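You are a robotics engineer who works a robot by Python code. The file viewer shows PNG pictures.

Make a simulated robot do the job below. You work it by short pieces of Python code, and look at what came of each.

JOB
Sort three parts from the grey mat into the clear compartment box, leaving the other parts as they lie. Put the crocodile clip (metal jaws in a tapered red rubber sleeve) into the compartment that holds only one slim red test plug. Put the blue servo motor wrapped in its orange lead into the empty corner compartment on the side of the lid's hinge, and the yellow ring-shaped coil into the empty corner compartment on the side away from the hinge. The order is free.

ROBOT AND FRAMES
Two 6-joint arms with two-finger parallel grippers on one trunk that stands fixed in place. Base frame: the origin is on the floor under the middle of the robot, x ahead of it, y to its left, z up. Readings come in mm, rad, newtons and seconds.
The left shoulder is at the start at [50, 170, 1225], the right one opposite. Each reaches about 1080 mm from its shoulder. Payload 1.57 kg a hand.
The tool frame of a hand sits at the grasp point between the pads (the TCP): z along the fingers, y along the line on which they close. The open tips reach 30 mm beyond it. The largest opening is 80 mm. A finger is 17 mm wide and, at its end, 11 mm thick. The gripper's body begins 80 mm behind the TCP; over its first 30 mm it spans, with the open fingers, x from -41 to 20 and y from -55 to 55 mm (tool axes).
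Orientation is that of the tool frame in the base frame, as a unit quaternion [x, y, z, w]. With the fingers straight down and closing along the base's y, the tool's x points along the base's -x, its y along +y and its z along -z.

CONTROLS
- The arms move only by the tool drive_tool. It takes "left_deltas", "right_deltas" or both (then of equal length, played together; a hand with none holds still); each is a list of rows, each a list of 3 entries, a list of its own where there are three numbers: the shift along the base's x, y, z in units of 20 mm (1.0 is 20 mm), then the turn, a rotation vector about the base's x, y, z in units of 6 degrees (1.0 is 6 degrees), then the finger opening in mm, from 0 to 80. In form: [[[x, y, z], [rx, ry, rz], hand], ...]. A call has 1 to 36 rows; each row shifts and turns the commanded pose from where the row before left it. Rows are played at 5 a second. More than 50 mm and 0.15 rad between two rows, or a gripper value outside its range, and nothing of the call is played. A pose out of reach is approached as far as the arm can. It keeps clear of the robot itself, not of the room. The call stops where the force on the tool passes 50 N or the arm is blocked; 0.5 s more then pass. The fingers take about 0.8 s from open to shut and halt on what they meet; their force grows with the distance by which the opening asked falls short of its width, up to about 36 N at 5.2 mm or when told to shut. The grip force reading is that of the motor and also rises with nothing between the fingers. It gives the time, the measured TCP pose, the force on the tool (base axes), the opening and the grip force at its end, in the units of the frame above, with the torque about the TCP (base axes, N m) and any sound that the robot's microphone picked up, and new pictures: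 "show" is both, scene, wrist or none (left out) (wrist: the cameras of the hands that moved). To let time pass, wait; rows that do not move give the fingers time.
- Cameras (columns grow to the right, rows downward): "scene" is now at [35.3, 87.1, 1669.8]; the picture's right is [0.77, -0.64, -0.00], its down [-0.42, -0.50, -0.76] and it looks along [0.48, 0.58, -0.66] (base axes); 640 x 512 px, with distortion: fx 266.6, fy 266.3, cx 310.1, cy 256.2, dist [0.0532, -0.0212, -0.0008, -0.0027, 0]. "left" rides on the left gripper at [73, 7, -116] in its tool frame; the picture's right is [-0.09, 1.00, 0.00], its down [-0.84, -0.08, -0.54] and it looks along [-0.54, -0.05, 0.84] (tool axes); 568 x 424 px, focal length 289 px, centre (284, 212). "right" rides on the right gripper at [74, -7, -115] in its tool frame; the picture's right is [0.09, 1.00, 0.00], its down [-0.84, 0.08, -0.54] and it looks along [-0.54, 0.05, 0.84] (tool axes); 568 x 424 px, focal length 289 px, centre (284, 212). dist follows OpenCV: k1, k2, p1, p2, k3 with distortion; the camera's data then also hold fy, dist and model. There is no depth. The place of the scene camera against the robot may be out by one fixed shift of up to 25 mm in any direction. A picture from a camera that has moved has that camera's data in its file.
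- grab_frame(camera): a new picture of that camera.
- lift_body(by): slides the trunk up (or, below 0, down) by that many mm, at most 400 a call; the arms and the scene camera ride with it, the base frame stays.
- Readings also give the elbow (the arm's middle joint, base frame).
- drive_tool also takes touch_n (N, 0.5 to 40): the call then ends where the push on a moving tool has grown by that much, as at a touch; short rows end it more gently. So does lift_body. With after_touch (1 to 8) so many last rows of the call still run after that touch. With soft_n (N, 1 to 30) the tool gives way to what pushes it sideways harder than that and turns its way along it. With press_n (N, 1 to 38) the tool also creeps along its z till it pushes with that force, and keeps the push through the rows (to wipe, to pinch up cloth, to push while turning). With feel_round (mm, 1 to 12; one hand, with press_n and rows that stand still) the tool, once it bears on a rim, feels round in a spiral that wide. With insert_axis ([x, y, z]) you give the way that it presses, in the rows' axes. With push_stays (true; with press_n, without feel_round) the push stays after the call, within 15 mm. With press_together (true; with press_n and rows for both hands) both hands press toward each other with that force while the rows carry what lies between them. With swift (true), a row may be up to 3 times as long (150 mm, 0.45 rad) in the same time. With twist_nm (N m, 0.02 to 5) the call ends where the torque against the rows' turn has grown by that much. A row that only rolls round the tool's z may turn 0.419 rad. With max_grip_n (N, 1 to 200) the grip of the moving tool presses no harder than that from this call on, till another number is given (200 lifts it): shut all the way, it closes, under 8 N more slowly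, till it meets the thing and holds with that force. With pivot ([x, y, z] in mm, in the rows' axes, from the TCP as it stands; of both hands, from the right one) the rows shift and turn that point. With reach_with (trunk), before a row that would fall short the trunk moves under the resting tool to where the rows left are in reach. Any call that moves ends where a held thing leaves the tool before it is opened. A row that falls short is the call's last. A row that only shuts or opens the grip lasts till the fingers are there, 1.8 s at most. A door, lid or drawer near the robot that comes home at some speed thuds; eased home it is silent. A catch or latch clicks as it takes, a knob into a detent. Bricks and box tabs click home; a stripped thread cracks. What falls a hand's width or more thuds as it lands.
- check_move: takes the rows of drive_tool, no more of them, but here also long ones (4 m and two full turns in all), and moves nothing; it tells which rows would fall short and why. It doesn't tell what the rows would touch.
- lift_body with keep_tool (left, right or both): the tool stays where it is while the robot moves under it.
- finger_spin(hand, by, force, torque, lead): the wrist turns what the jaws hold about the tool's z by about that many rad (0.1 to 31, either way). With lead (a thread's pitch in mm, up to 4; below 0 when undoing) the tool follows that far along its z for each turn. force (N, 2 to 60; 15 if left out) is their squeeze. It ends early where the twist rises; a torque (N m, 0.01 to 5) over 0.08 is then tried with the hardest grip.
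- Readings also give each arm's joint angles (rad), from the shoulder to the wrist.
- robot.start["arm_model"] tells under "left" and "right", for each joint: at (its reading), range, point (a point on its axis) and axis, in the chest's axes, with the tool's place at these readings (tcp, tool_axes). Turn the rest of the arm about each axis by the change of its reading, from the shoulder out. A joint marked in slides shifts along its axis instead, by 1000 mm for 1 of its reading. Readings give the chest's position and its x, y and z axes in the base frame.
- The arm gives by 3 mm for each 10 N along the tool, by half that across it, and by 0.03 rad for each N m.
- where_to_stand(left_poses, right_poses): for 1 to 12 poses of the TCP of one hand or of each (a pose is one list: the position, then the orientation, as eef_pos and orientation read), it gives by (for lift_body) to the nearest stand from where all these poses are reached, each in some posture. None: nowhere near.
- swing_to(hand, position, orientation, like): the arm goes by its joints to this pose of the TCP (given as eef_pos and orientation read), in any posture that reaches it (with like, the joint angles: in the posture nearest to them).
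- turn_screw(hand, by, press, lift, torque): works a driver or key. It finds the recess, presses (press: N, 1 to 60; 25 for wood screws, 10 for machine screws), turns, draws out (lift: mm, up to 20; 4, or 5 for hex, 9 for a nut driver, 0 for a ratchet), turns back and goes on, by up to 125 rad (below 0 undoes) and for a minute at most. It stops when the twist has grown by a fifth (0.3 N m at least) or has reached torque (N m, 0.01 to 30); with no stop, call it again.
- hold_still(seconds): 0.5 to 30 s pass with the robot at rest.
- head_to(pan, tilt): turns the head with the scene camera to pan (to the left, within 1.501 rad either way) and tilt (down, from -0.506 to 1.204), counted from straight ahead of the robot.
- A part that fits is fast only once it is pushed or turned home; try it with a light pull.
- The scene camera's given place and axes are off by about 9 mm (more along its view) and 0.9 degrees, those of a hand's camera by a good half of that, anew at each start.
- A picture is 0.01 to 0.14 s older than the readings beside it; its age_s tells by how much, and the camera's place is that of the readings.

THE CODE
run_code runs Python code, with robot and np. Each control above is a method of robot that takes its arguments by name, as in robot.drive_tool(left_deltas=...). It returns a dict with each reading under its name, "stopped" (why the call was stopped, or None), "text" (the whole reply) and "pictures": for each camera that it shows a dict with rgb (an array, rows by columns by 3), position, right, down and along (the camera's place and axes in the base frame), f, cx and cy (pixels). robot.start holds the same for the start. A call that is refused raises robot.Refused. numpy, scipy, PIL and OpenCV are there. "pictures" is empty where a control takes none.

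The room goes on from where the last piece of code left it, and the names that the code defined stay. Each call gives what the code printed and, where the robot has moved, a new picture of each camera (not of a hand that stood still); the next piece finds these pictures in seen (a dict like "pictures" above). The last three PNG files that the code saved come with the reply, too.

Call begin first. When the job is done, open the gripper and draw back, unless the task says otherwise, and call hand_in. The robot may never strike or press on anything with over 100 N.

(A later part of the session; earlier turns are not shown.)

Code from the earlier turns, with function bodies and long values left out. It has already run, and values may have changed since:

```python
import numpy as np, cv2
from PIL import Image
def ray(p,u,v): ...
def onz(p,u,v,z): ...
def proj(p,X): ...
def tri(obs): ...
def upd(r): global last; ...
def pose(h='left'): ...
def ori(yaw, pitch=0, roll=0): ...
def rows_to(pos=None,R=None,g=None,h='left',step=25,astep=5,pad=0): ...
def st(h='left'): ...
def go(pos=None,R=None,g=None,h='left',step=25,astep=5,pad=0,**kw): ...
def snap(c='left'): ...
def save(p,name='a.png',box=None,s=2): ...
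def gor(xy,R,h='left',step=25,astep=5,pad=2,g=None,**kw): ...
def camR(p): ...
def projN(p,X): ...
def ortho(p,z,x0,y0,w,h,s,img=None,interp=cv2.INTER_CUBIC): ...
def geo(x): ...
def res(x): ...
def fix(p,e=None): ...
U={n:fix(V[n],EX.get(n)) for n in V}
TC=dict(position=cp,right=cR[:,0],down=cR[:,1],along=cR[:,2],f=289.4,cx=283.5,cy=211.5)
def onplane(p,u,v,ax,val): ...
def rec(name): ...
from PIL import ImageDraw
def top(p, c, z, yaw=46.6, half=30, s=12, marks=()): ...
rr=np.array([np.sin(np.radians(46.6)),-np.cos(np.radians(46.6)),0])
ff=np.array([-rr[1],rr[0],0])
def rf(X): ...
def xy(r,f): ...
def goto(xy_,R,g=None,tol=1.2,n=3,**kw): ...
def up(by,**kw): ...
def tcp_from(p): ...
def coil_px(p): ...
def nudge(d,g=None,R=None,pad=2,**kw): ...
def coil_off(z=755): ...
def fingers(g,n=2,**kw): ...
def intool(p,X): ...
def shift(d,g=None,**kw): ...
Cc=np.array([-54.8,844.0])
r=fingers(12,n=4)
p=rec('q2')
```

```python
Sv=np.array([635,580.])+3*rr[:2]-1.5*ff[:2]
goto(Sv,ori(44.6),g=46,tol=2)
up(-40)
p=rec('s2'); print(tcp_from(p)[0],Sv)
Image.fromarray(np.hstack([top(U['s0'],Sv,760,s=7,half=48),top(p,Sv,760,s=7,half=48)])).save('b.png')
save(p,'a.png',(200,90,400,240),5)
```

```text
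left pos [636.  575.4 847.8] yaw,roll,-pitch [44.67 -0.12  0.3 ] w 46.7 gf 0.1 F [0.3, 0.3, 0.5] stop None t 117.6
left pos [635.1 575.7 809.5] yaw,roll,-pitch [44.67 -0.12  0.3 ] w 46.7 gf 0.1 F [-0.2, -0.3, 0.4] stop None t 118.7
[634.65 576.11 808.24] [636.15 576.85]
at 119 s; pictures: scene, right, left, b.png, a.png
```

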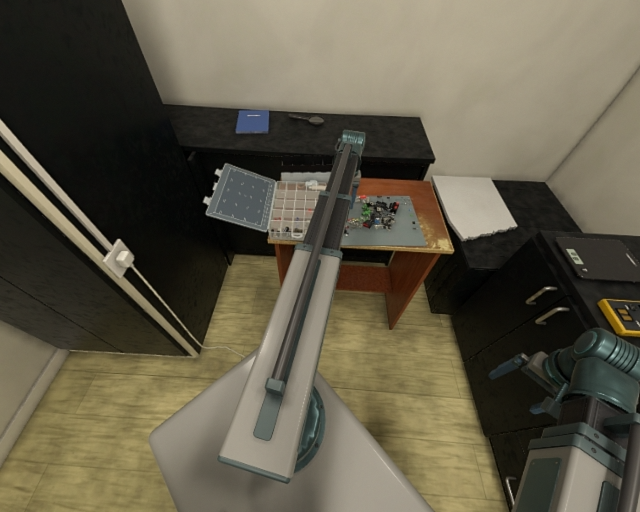

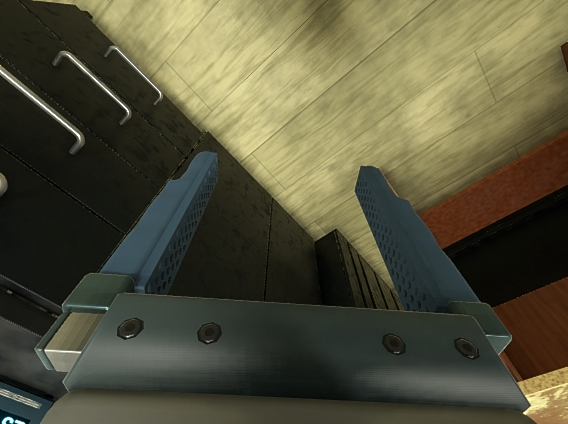

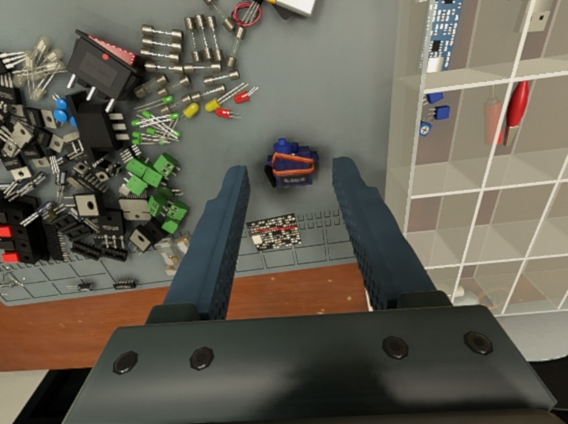

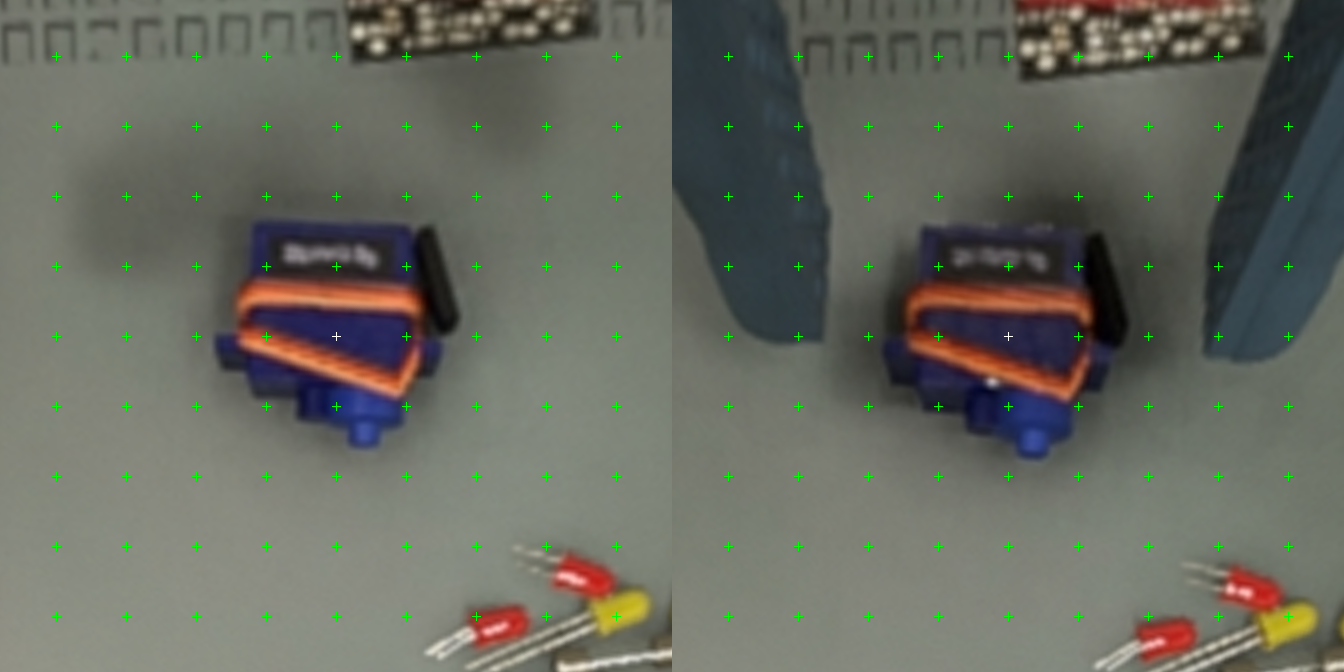

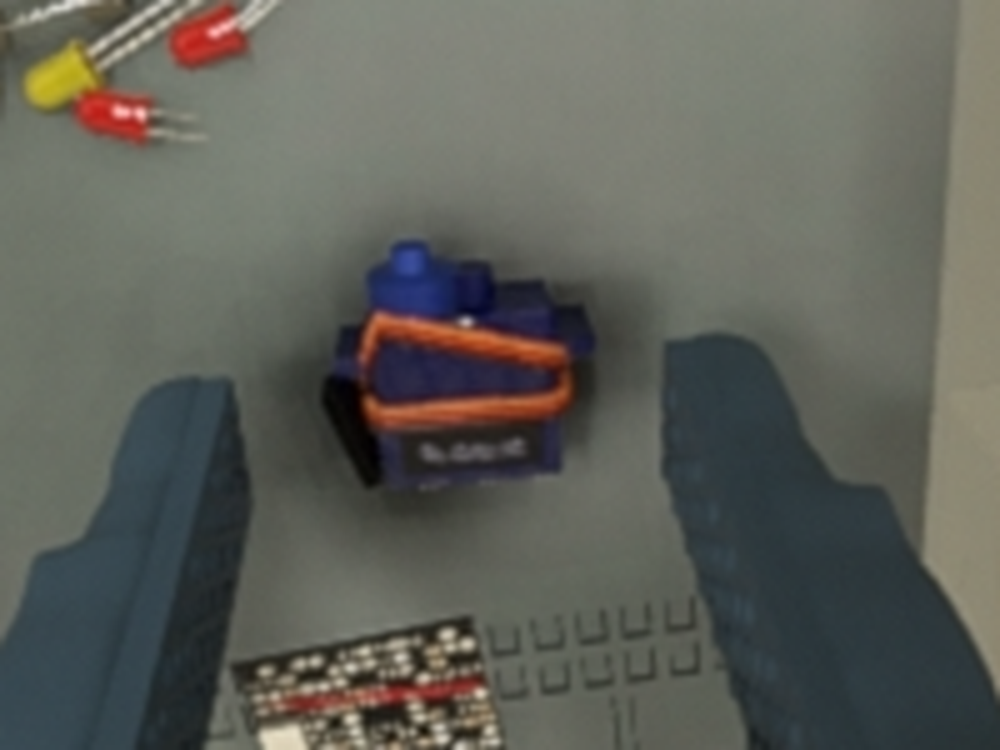

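```python
up(-20.5,touch_n=2.5)
p=rec('tmp'); save(p,'a.png',(200,90,400,240),5); print(tcp_from(p)[0])
fingers(0,n=4,max_grip_n=12)
p=rec('tmp'); save(p,'b.png',(200,90,400,240),5)
up(12)
p=rec('s3'); save(p,'c.png',(200,90,400,240),5)
```

```text
left pos [636.3 576.3 788.2] yaw,roll,-pitch [44.67 -0.12  0.3 ] w 46.7 gf 0.1 F [-0.5, 0.4, 0.4] stop None t 120.7
[635.81 576.02 787.22]
left pos [636.4 575.8 788.3] yaw,roll,-pitch [44.67 -0.11  0.04] w 34.0 gf 10.7 F [0.2, -1.1, 0.7] stop None t 122.9
left pos [634.8 576.6 801.1] yaw,roll,-pitch [44.67 -0.11  0.04] w 34.0 gf 9.8 F [0.3, 0.4, -0.2] stop None t 123.6
at 124 s; pictures: scene, right, left, a.png, b.png, c.png
```

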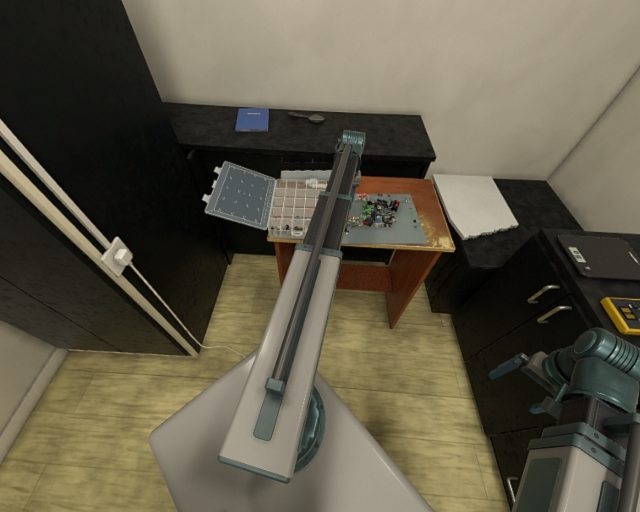

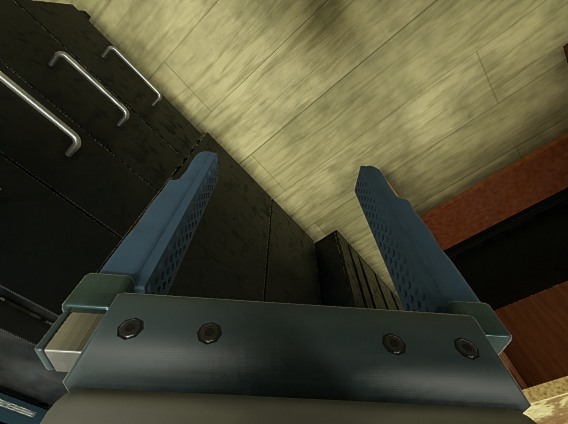

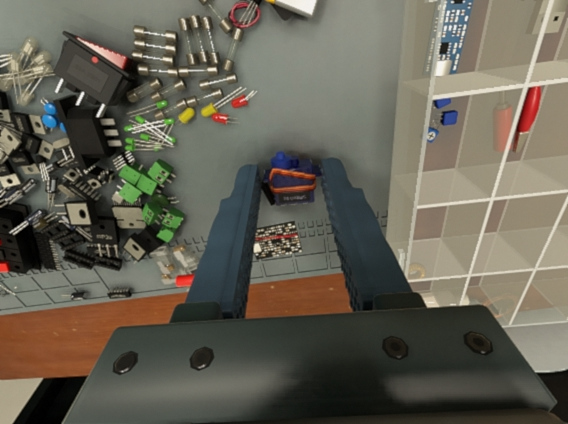

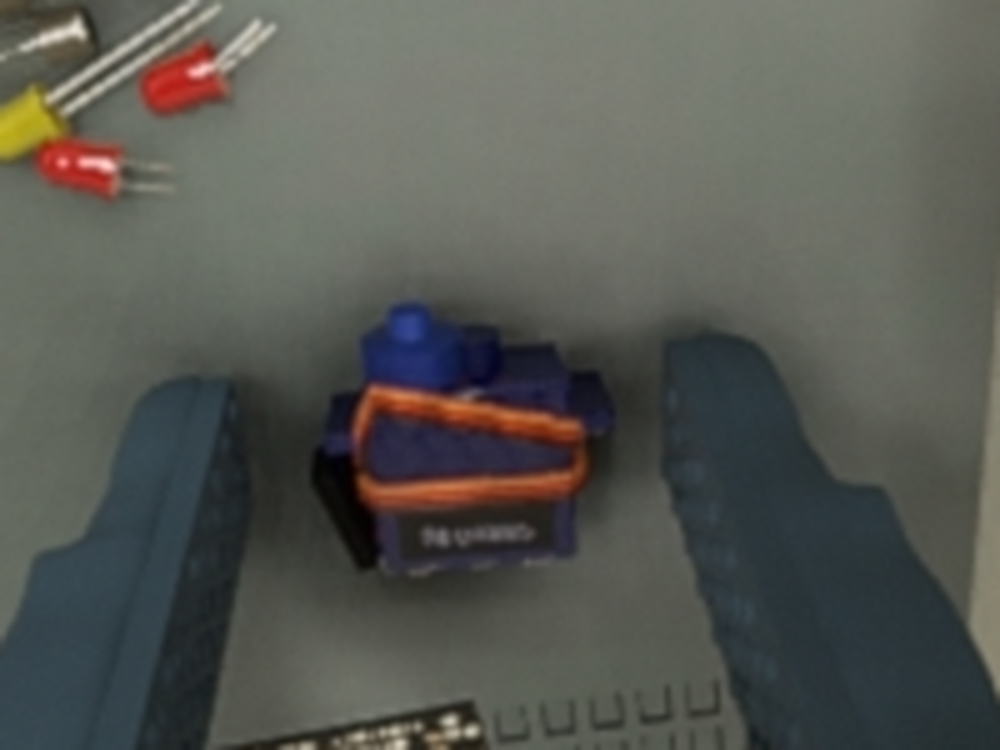

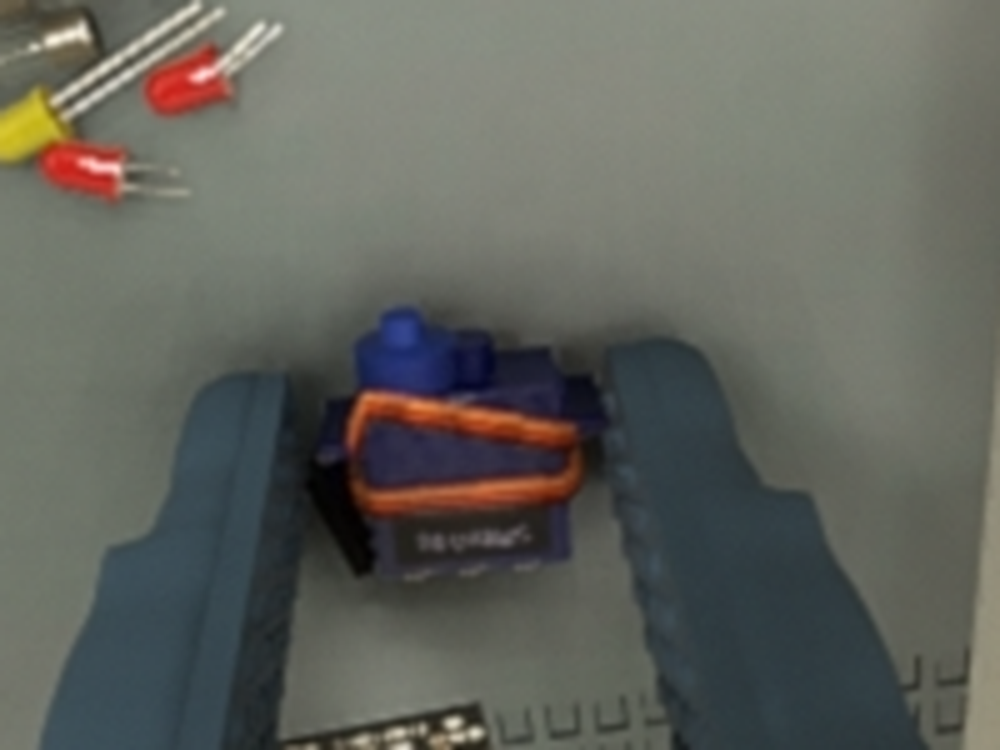

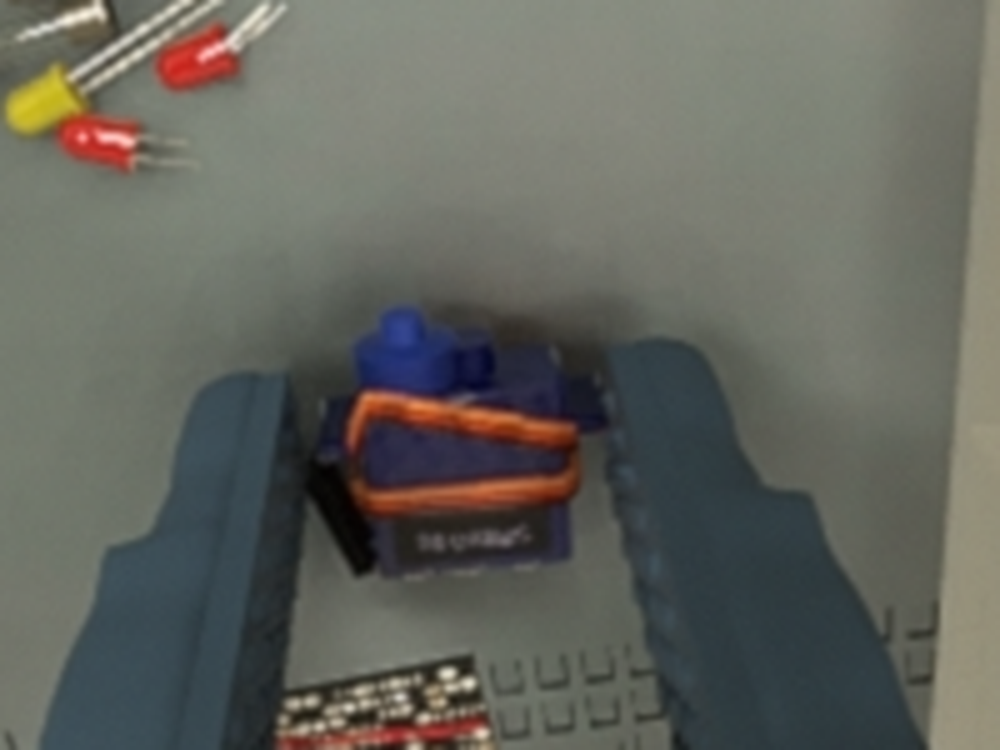

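```python
px=lambda u,v:(200+(u+.5)/5-.5,90+(v+.5)/5-.5)
print('bottom',onplane(TC,*px(385,578),2,23.5),onplane(TC,*px(570,563),2,23.5),'shaft',onplane(TC,*px(402,317),2,30))
up(52)
Cs=np.array([-170.2,953.3])
goto(xy(-60,900),ori(90),step=15,astep=5,tol=5)
goto(xy(*Cs),ori(136.6),step=15,astep=5,tol=1.5)
p=rec('r0'); print(rf(tcp_from(p)[0])[:2]-Cs,tcp_from(p)[0])
save(p,'a.png',(180,60,420,260),5)
Image.fromarray(np.hstack([top(p,xy(*Cs),753,s=8,half=40),top(p,xy(*Cs),793,s=8,half=40)])).save('b.png')
```

```text
bottom [-16.09 -10.16  23.5 ] [-16.07  11.5   23.5 ] shaft [13.22 -5.34 30.  ]
left pos [635.9 575.  851.3] yaw,roll,-pitch [44.67 -0.11  0.04] w 34.0 gf 9.9 F [-0.8, 0.2, -0.8] stop None t 124.8
left pos [573.2 695.3 852.3] yaw,roll,-pitch [89.51  0.32  0.16] w 34.0 gf 9.6 F [0.2, 0.5, 0.4] stop None t 127.3
left pos [531.9 809.9 851.8] yaw,roll,-pitch [136.93   0.19  -0.17] w 34.0 gf 10.0 F [0.2, 0.0, -1.2] stop None t 130.0
[0.41 0.44] [531.94 809.63 852.78]
at 130 s; pictures: scene, right, left, a.png, b.png
```

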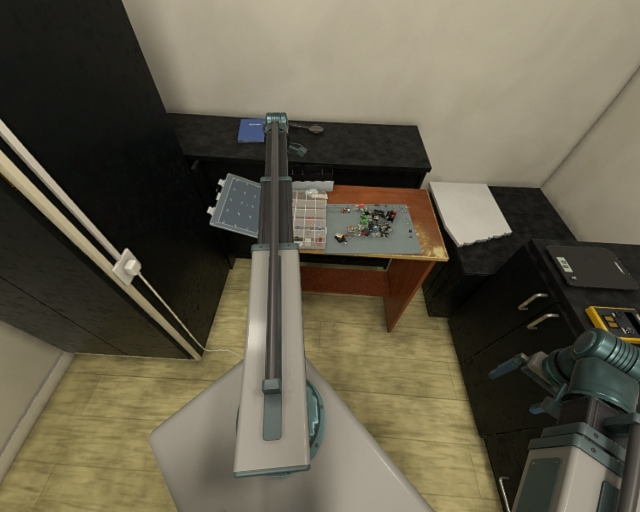

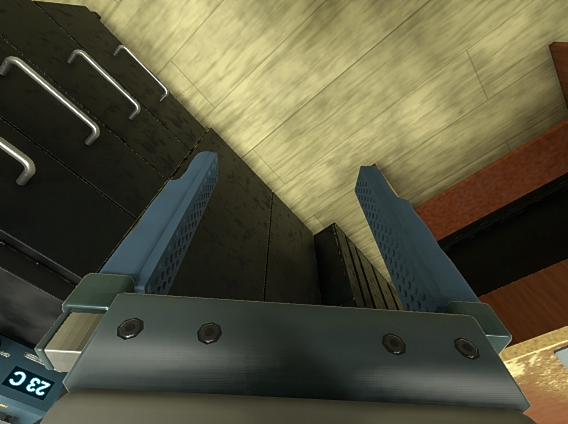

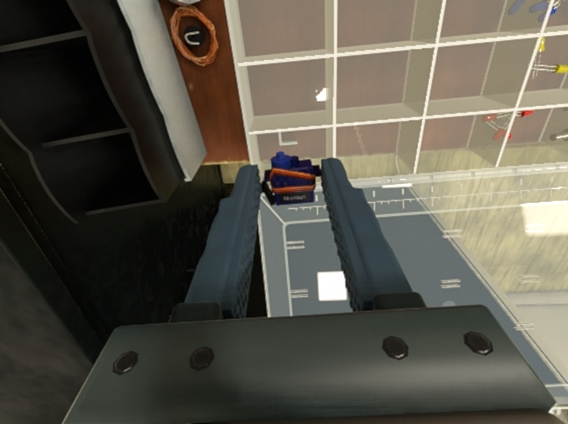

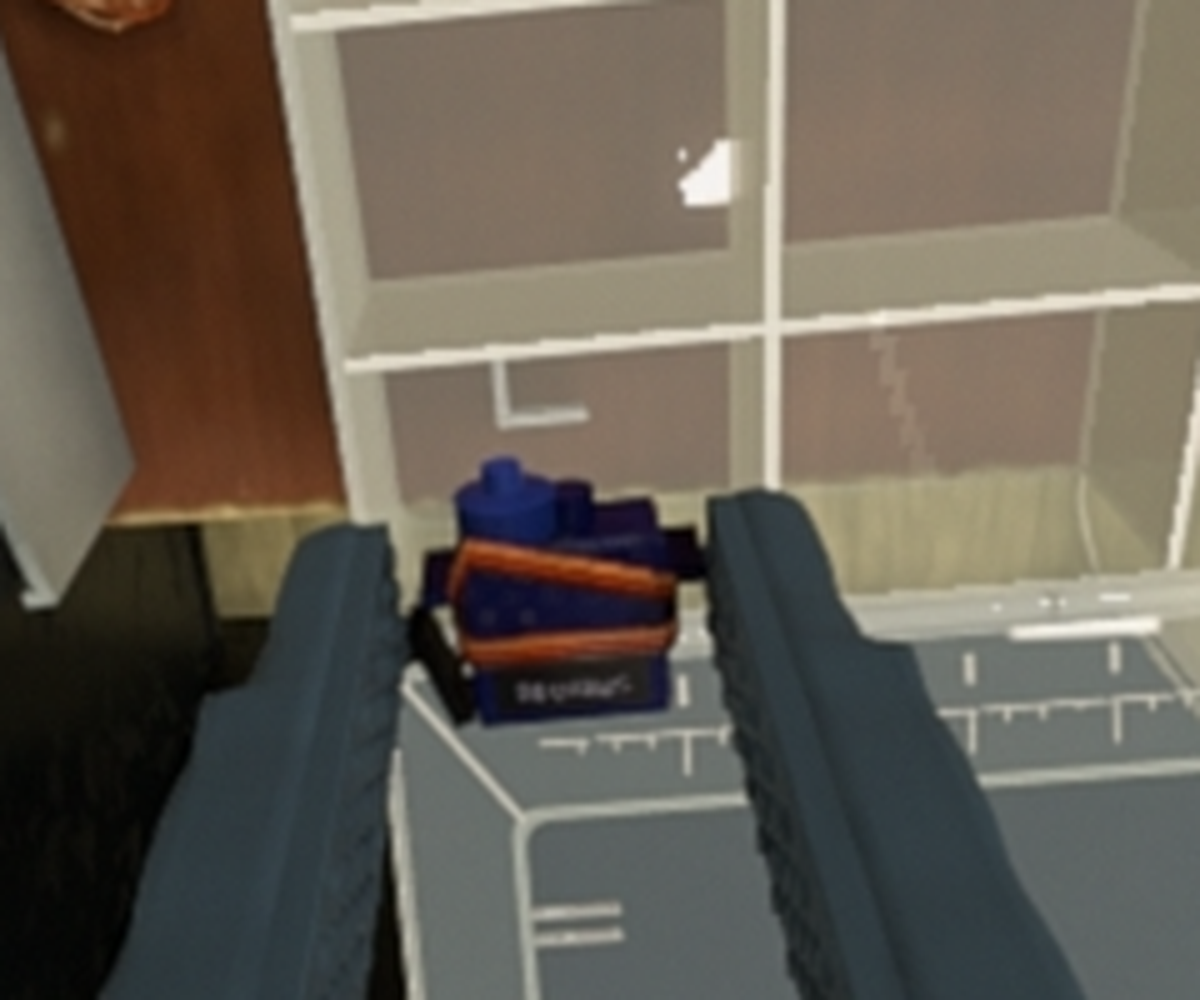

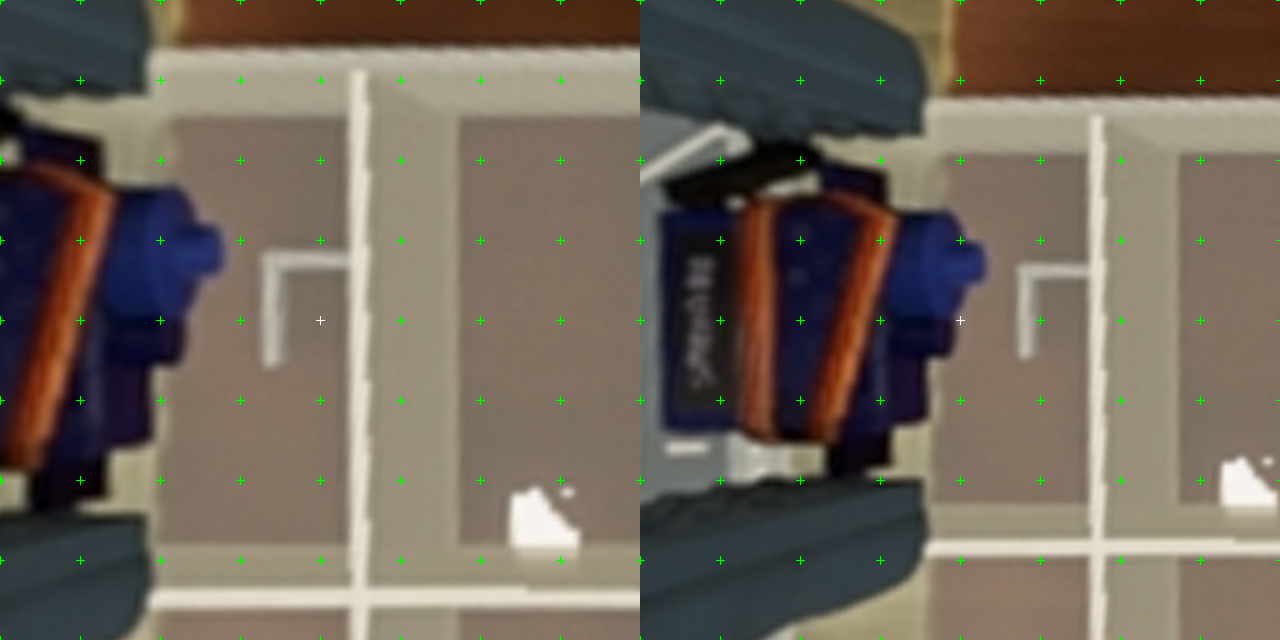

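```python
shift(-1.0*rr-2.0*ff)
up(-18.5,touch_n=2)
p=rec('r1'); t=tcp_from(p)[0]; print(rf(t)[:2]-Cs,t)
save(p,'a.png',(200,90,400,240),5)
im=Image.fromarray(top(p,xy(*Cs),793,s=11,half=42)); d_=ImageDraw.Draw(im)
t,Rt=tcp_from(p)
pts=[rf(t+Rt.apply([x,y,37]))[:2]-Cs for x,y in [(-16.1,-18),(13.5,-18),(13.5,16),(-16.1,16),(-16.1,-18)]]
d_.line([(462+a*11,462-b*11) for a,b in pts],fill=(255,0,255),width=2); im.save('b.png')
```

```text
left pos [530.5 809.1 851.3] yaw,roll,-pitch [136.93   0.19  -0.17] w 34.0 gf 9.6 F [-0.7, 0.8, -0.3] stop None t 131.0
left pos [531.2 809.8 834.5] yaw,roll,-pitch [136.93   0.19  -0.17] w 34.0 gf 9.8 F [0.0, 0.8, -0.7] stop None t 132.6
[ 0.22 -1.36] [530.57 808.45 834.13]
at 133 s; pictures: scene, right, left, a.png, b.png
```

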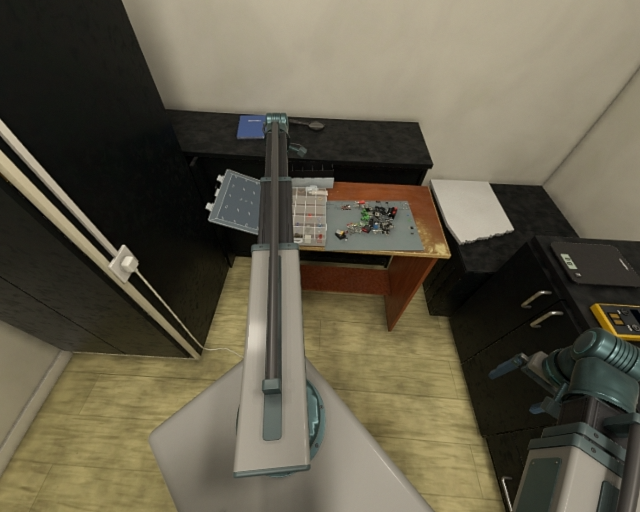

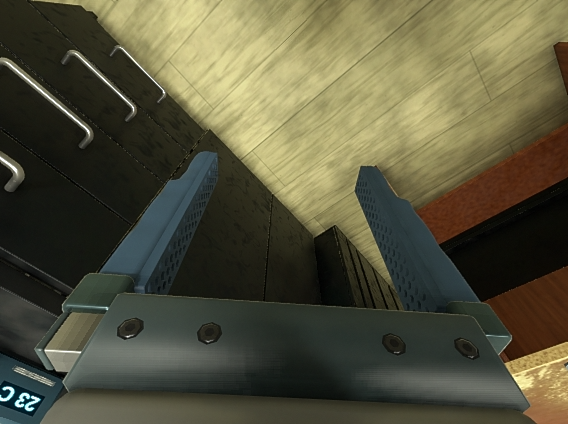

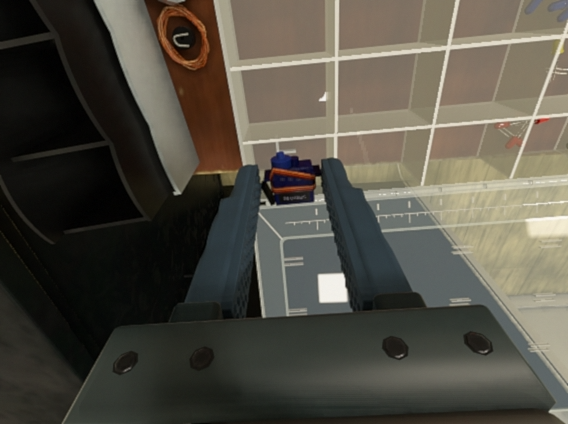

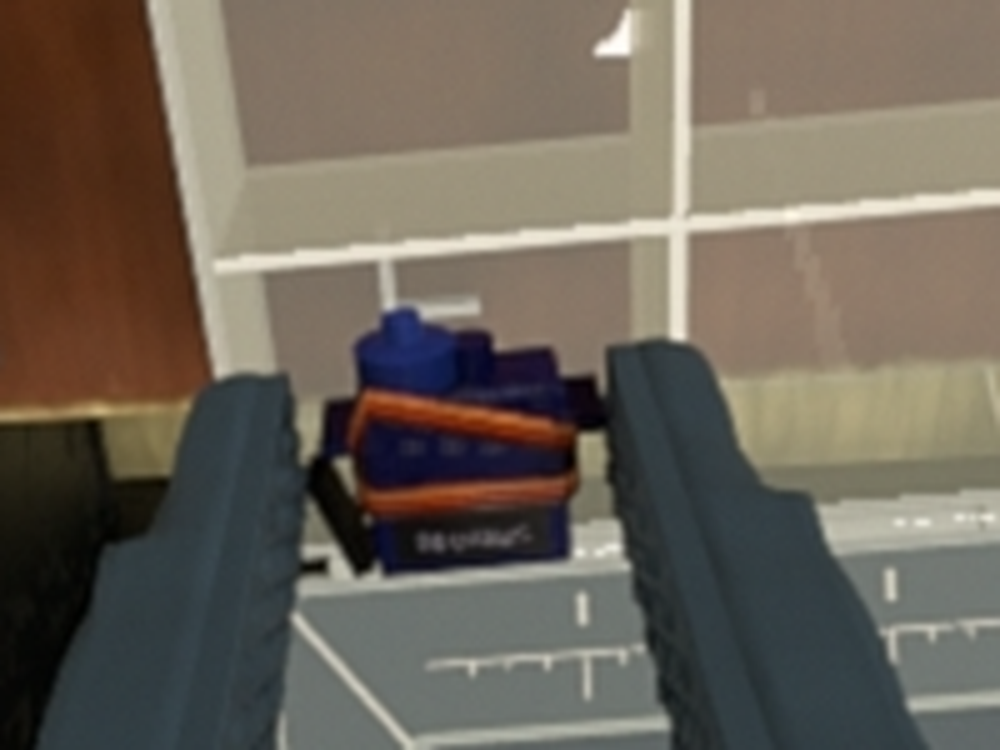

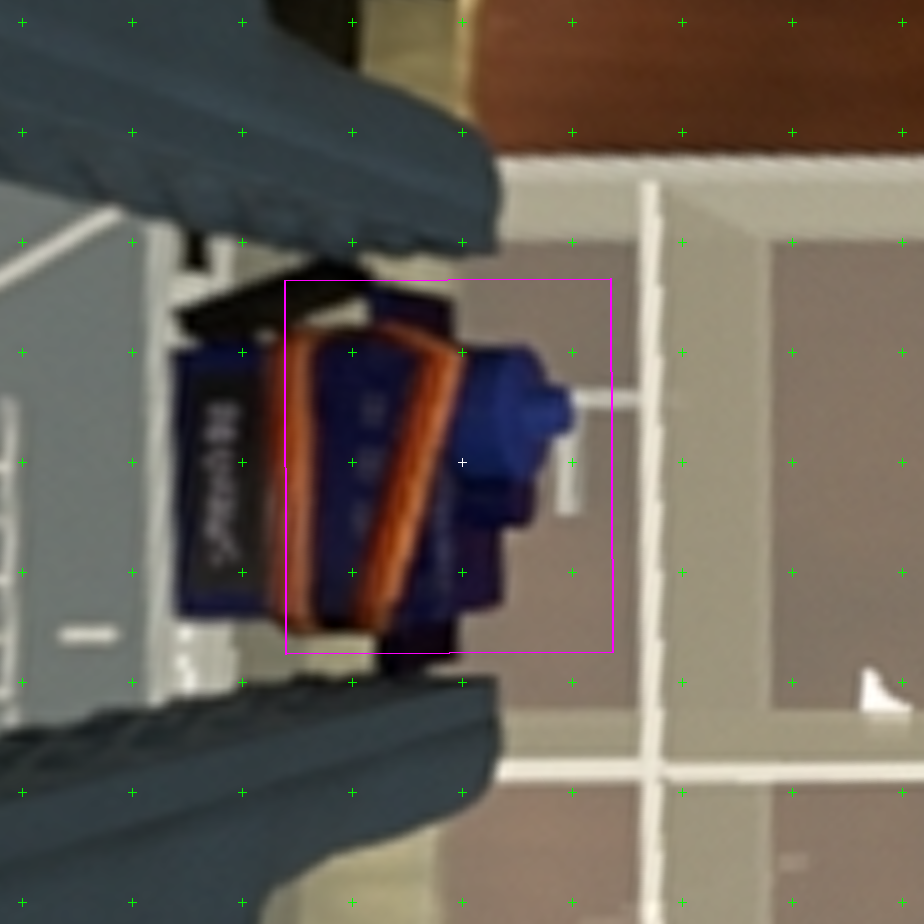

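```python
shift(-0.5*rr)
r=up(-6.5,touch_n=2)
if r['stopped']: up(1.2)
p=rec('r2'); t=tcp_from(p)[0]; print(rf(t)[:2]-Cs,t)
save(p,'a.png',(200,90,400,240),5)
```

```text
left pos [530.2 809.2 834.2] yaw,roll,-pitch [136.93   0.19  -0.17] w 34.0 gf 9.9 F [0.0, 0.8, -0.2] stop None t 133.3
left pos [530.4 808.7 827.1] yaw,roll,-pitch [136.93   0.19  -0.17] w 34.0 gf 10.4 F [0.1, 0.8, 0.2] stop None t 134.2
[ 0.62 -1.65] [530.66 807.96 827.  ]
at 134 s; pictures: scene, right, left, a.png
```

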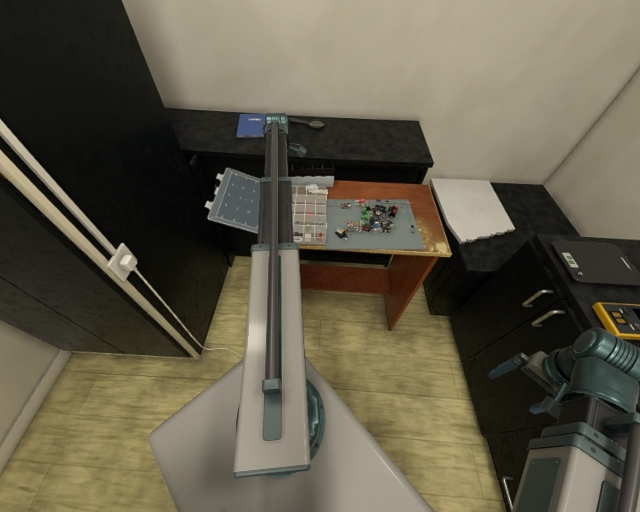

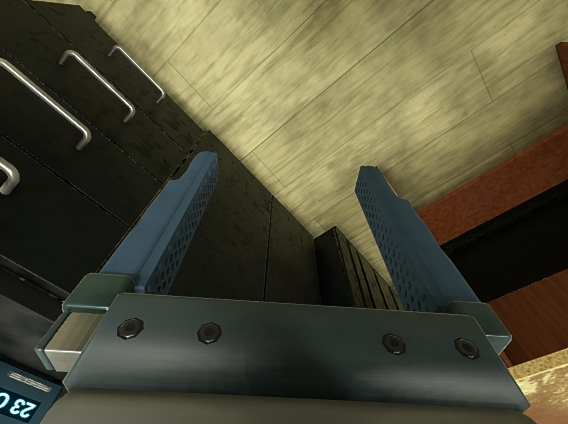

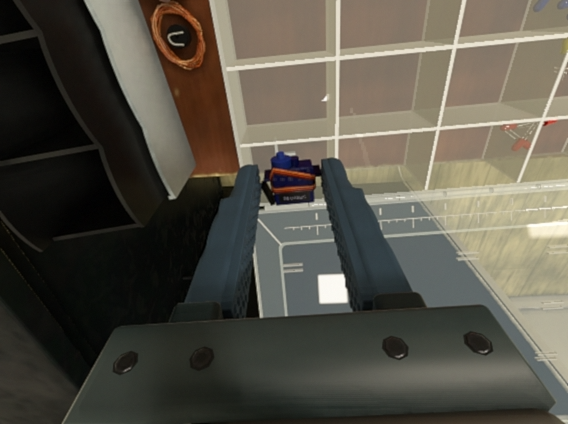

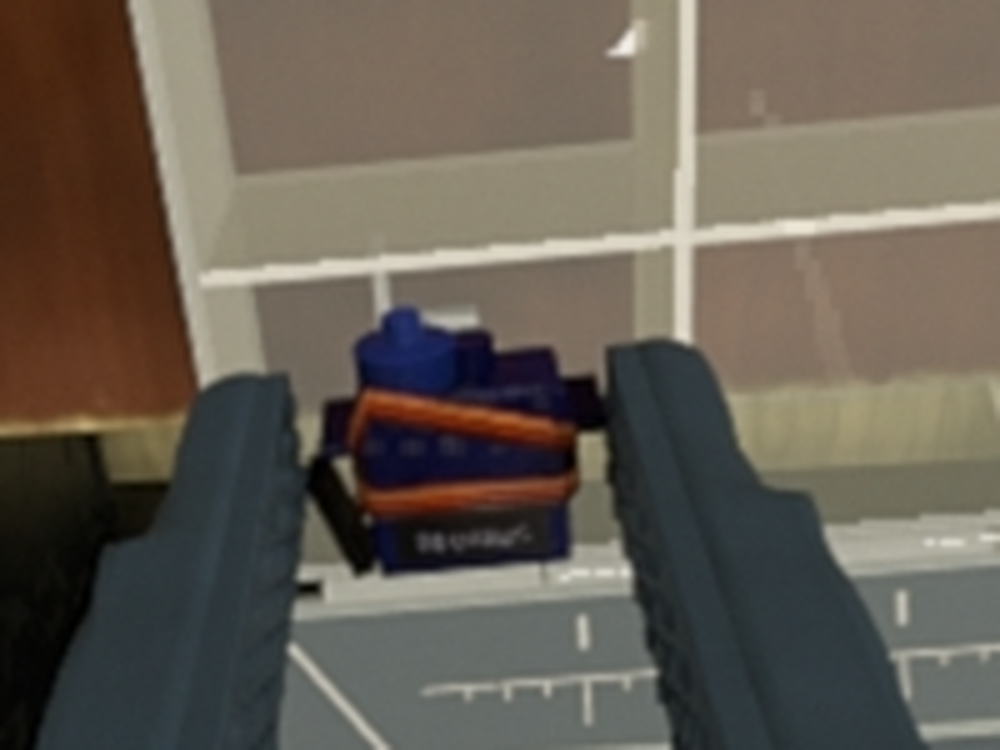

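```python
r=fingers(38.5,n=4); print(r['text'])
p=rec('tmp'); save(p,'a.png',(200,90,400,240),5)
up(60)
goto(xy(-95,953),ori(136.6),g=80,tol=5)
p=rec('r3'); save(p,'b.png',(130,0,430,225),4)
goto(xy(-95,935),ori(46.6),astep=8,tol=5)
p=rec('r4'); save(p,'c.png',(0,0,568,320),2.4)
```

```text
left pos [530.5 808.9 827.4] yaw,roll,-pitch [136.93   0.3   -0.13] w 38.9 gf 0.0 F [-1.0, -0.2, -0.2] stop None t 135.4
clock: 135.4
left_eef_pos: [530.5, 808.9, 827.4]
left_orientation: [0.93, -0.367, -0.002, 0.002]
left_ft_force: [-1.0, -0.2, -0.2]
left_mean force: [-0.05, 0.05, -0.16]
left_wrist_torque: [0.03, 0.02, 0.01]
left_width: 38.9
left_grasp_force: 0.0
left_joint angles: [0.927, 0.0, 0.194, 0.206, -0.003, -1.573, 1.463]
left_elbow: [468.1, 728.0, 1048.9]
right_eef_pos: [480.5, -107.9, 827.1]
right_orientation: [0.0, 1.0, -0.001, -0.001]
right_ft_force: [0.4, -1.0, 0.1]
right_mean force: [0.09, 0.19, -0.21]
right_wrist_torque: [0.03, -0.01, -0.02]
right_width: 80.1
right_grasp_force: 0.0
right_joint angles: [-0.14, 0.0, 0.003, 0.031, 0.0, -1.573, 0.14]
right_elbow: [380.5, -123.8, 1048.9]
left joints allow a turn about the tool's z of: [4.363, -1.396]
trunk travel left (down, up): [-554.0, 416.0]
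chest position: [0.7, 1.0, 1047.7]
chest axes: [[1.0, 0.0, -0.001], [0.0, 1.0, -0.0011], [0.001, 0.0011, 1.0]]
head pan, tilt: [0.848, 0.899]
left pos [529.9 809.2 887.6] yaw,roll,-pitch [136.93   0.3   -0.13] w 38.9 gf 0.2 F [1.1, 0.7, -0.9] stop None t 136.7
left pos [585.3 758.4 887.2] yaw,roll,-pitch [136.42   0.13  -0.32] w 79.9 gf 0.1 F [0.3, 0.4, 0.7] stop None t 138.1
left pos [574.1 743.3 887.9] yaw,roll,-pitch [46.56 -0.36  0.03] w 79.9 gf 0.1 F [0.5, -0.7, -0.2] stop None t 140.9
at 141 s; pictures: scene, right, left, a.png, b.png, c.png
```

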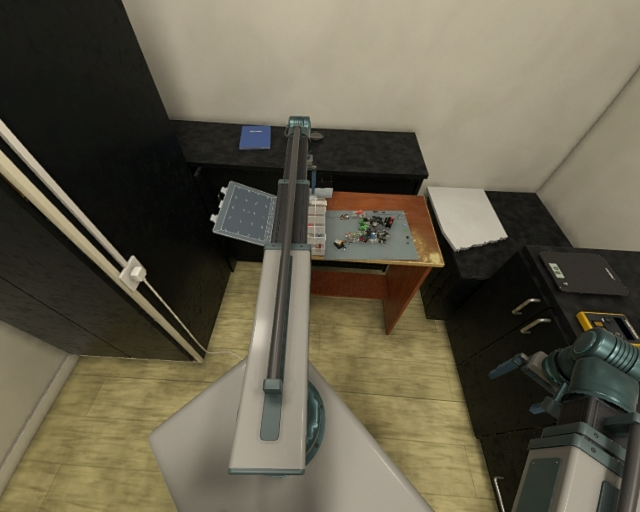

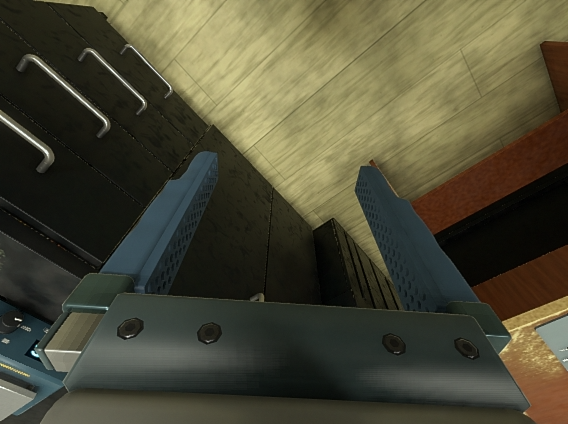

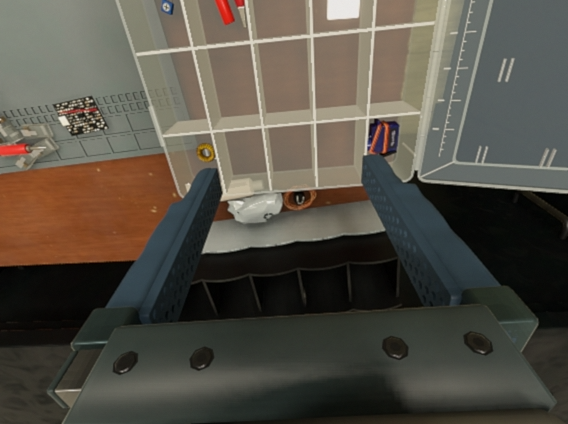

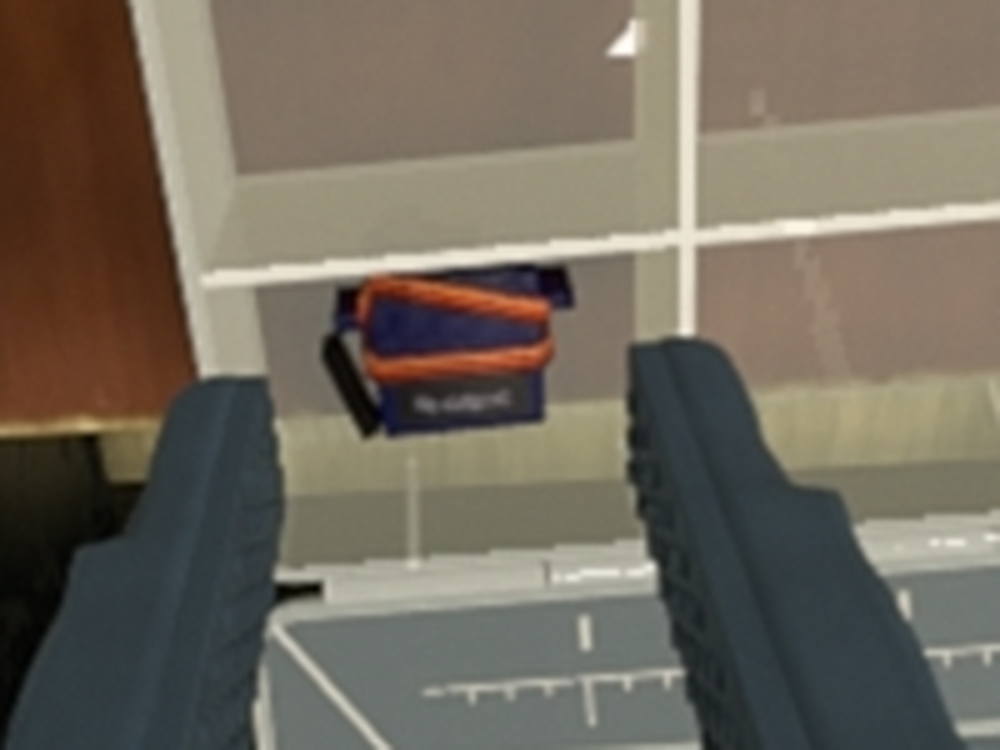

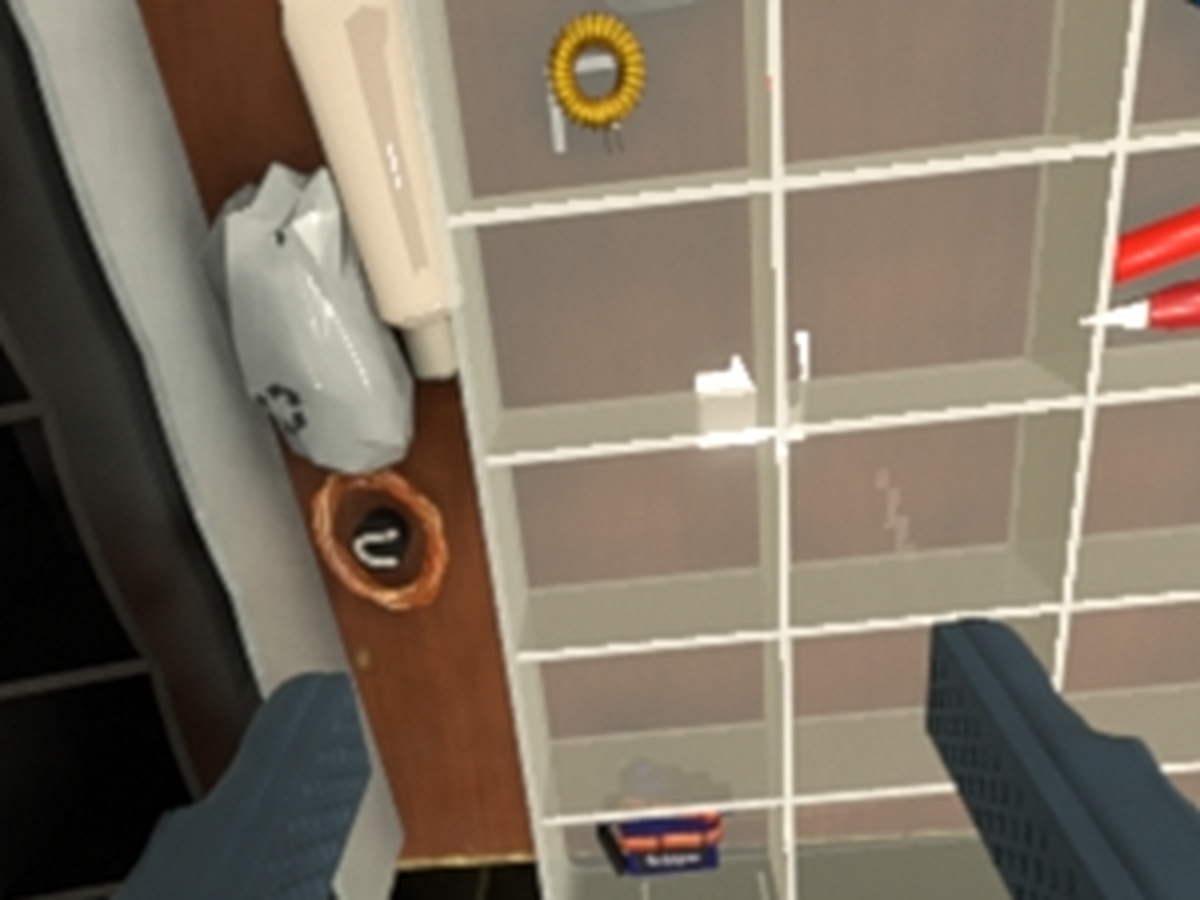

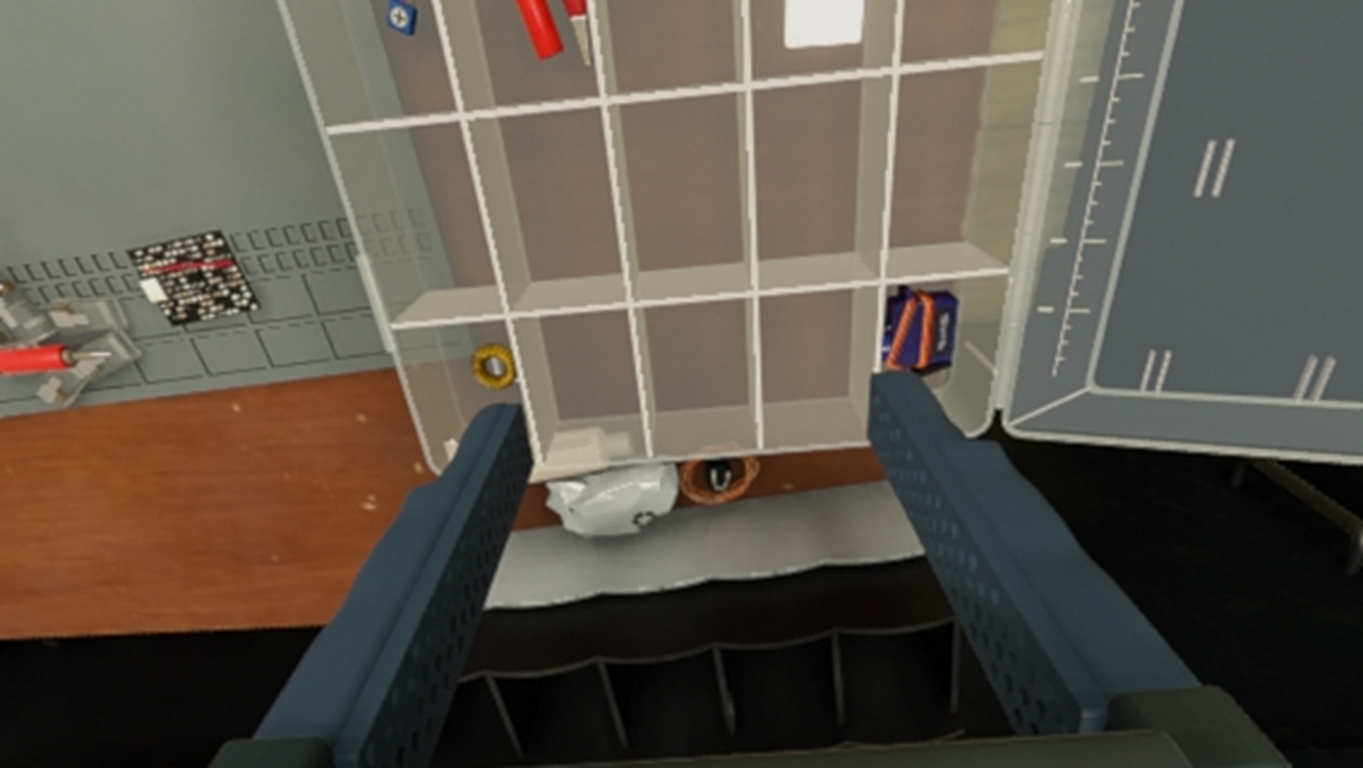

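```python
up(1003.4-887.7)
goto([500.8,651.5],ori(47),tol=2); pb=rec('f0')
goto([598,421.2],ori(47),tol=2); pm=rec('f1')
Image.fromarray(np.vstack([U['b0']['rgb'][:270],pb['rgb'][:270]])).resize((1278,1215),Image.LANCZOS).save('a.png')
Image.fromarray(np.vstack([U['m1']['rgb'][50:300],pm['rgb'][50:300]])).resize((1278,1125),Image.LANCZOS).save('b.png')
goto([520,200],ori(0),tol=5)
upd(robot.hold_still(seconds=2))
s=snap('scene'); save(s,'c.png',(200,170,450,300),5)
```

```text
left pos [ 574.8  745.4 1001.4] yaw,roll,-pitch [46.67 -0.47  0.08] w 79.9 gf 0.0 F [0.6, -0.6, -0.3] stop None t 142.8
left pos [ 498.7  650.1 1002.3] yaw,roll,-pitch [47.39  0.15  0.06] w 79.9 gf 0.0 F [-0.1, -1.1, 0.3] stop None t 144.4
left pos [ 500.8  652.2 1002.5] yaw,roll,-pitch [46.77  0.05  0.11] w 79.9 gf 0.1 F [-0.2, -0.9, -0.2] stop None t 145.1
left pos [ 597.6  420.3 1002.7] yaw,roll,-pitch [46.88 -0.21  0.09] w 79.9 gf 0.0 F [0.2, 0.4, 0.1] stop None t 147.9
left pos [ 520.9  200.  1003.1] yaw,roll,-pitch [-0.11  0.11  0.11] w 79.9 gf 0.0 F [0.4, 0.0, -1.1] stop None t 150.4
at 152 s; pictures: scene, right, left, a.png, b.png, c.png
```

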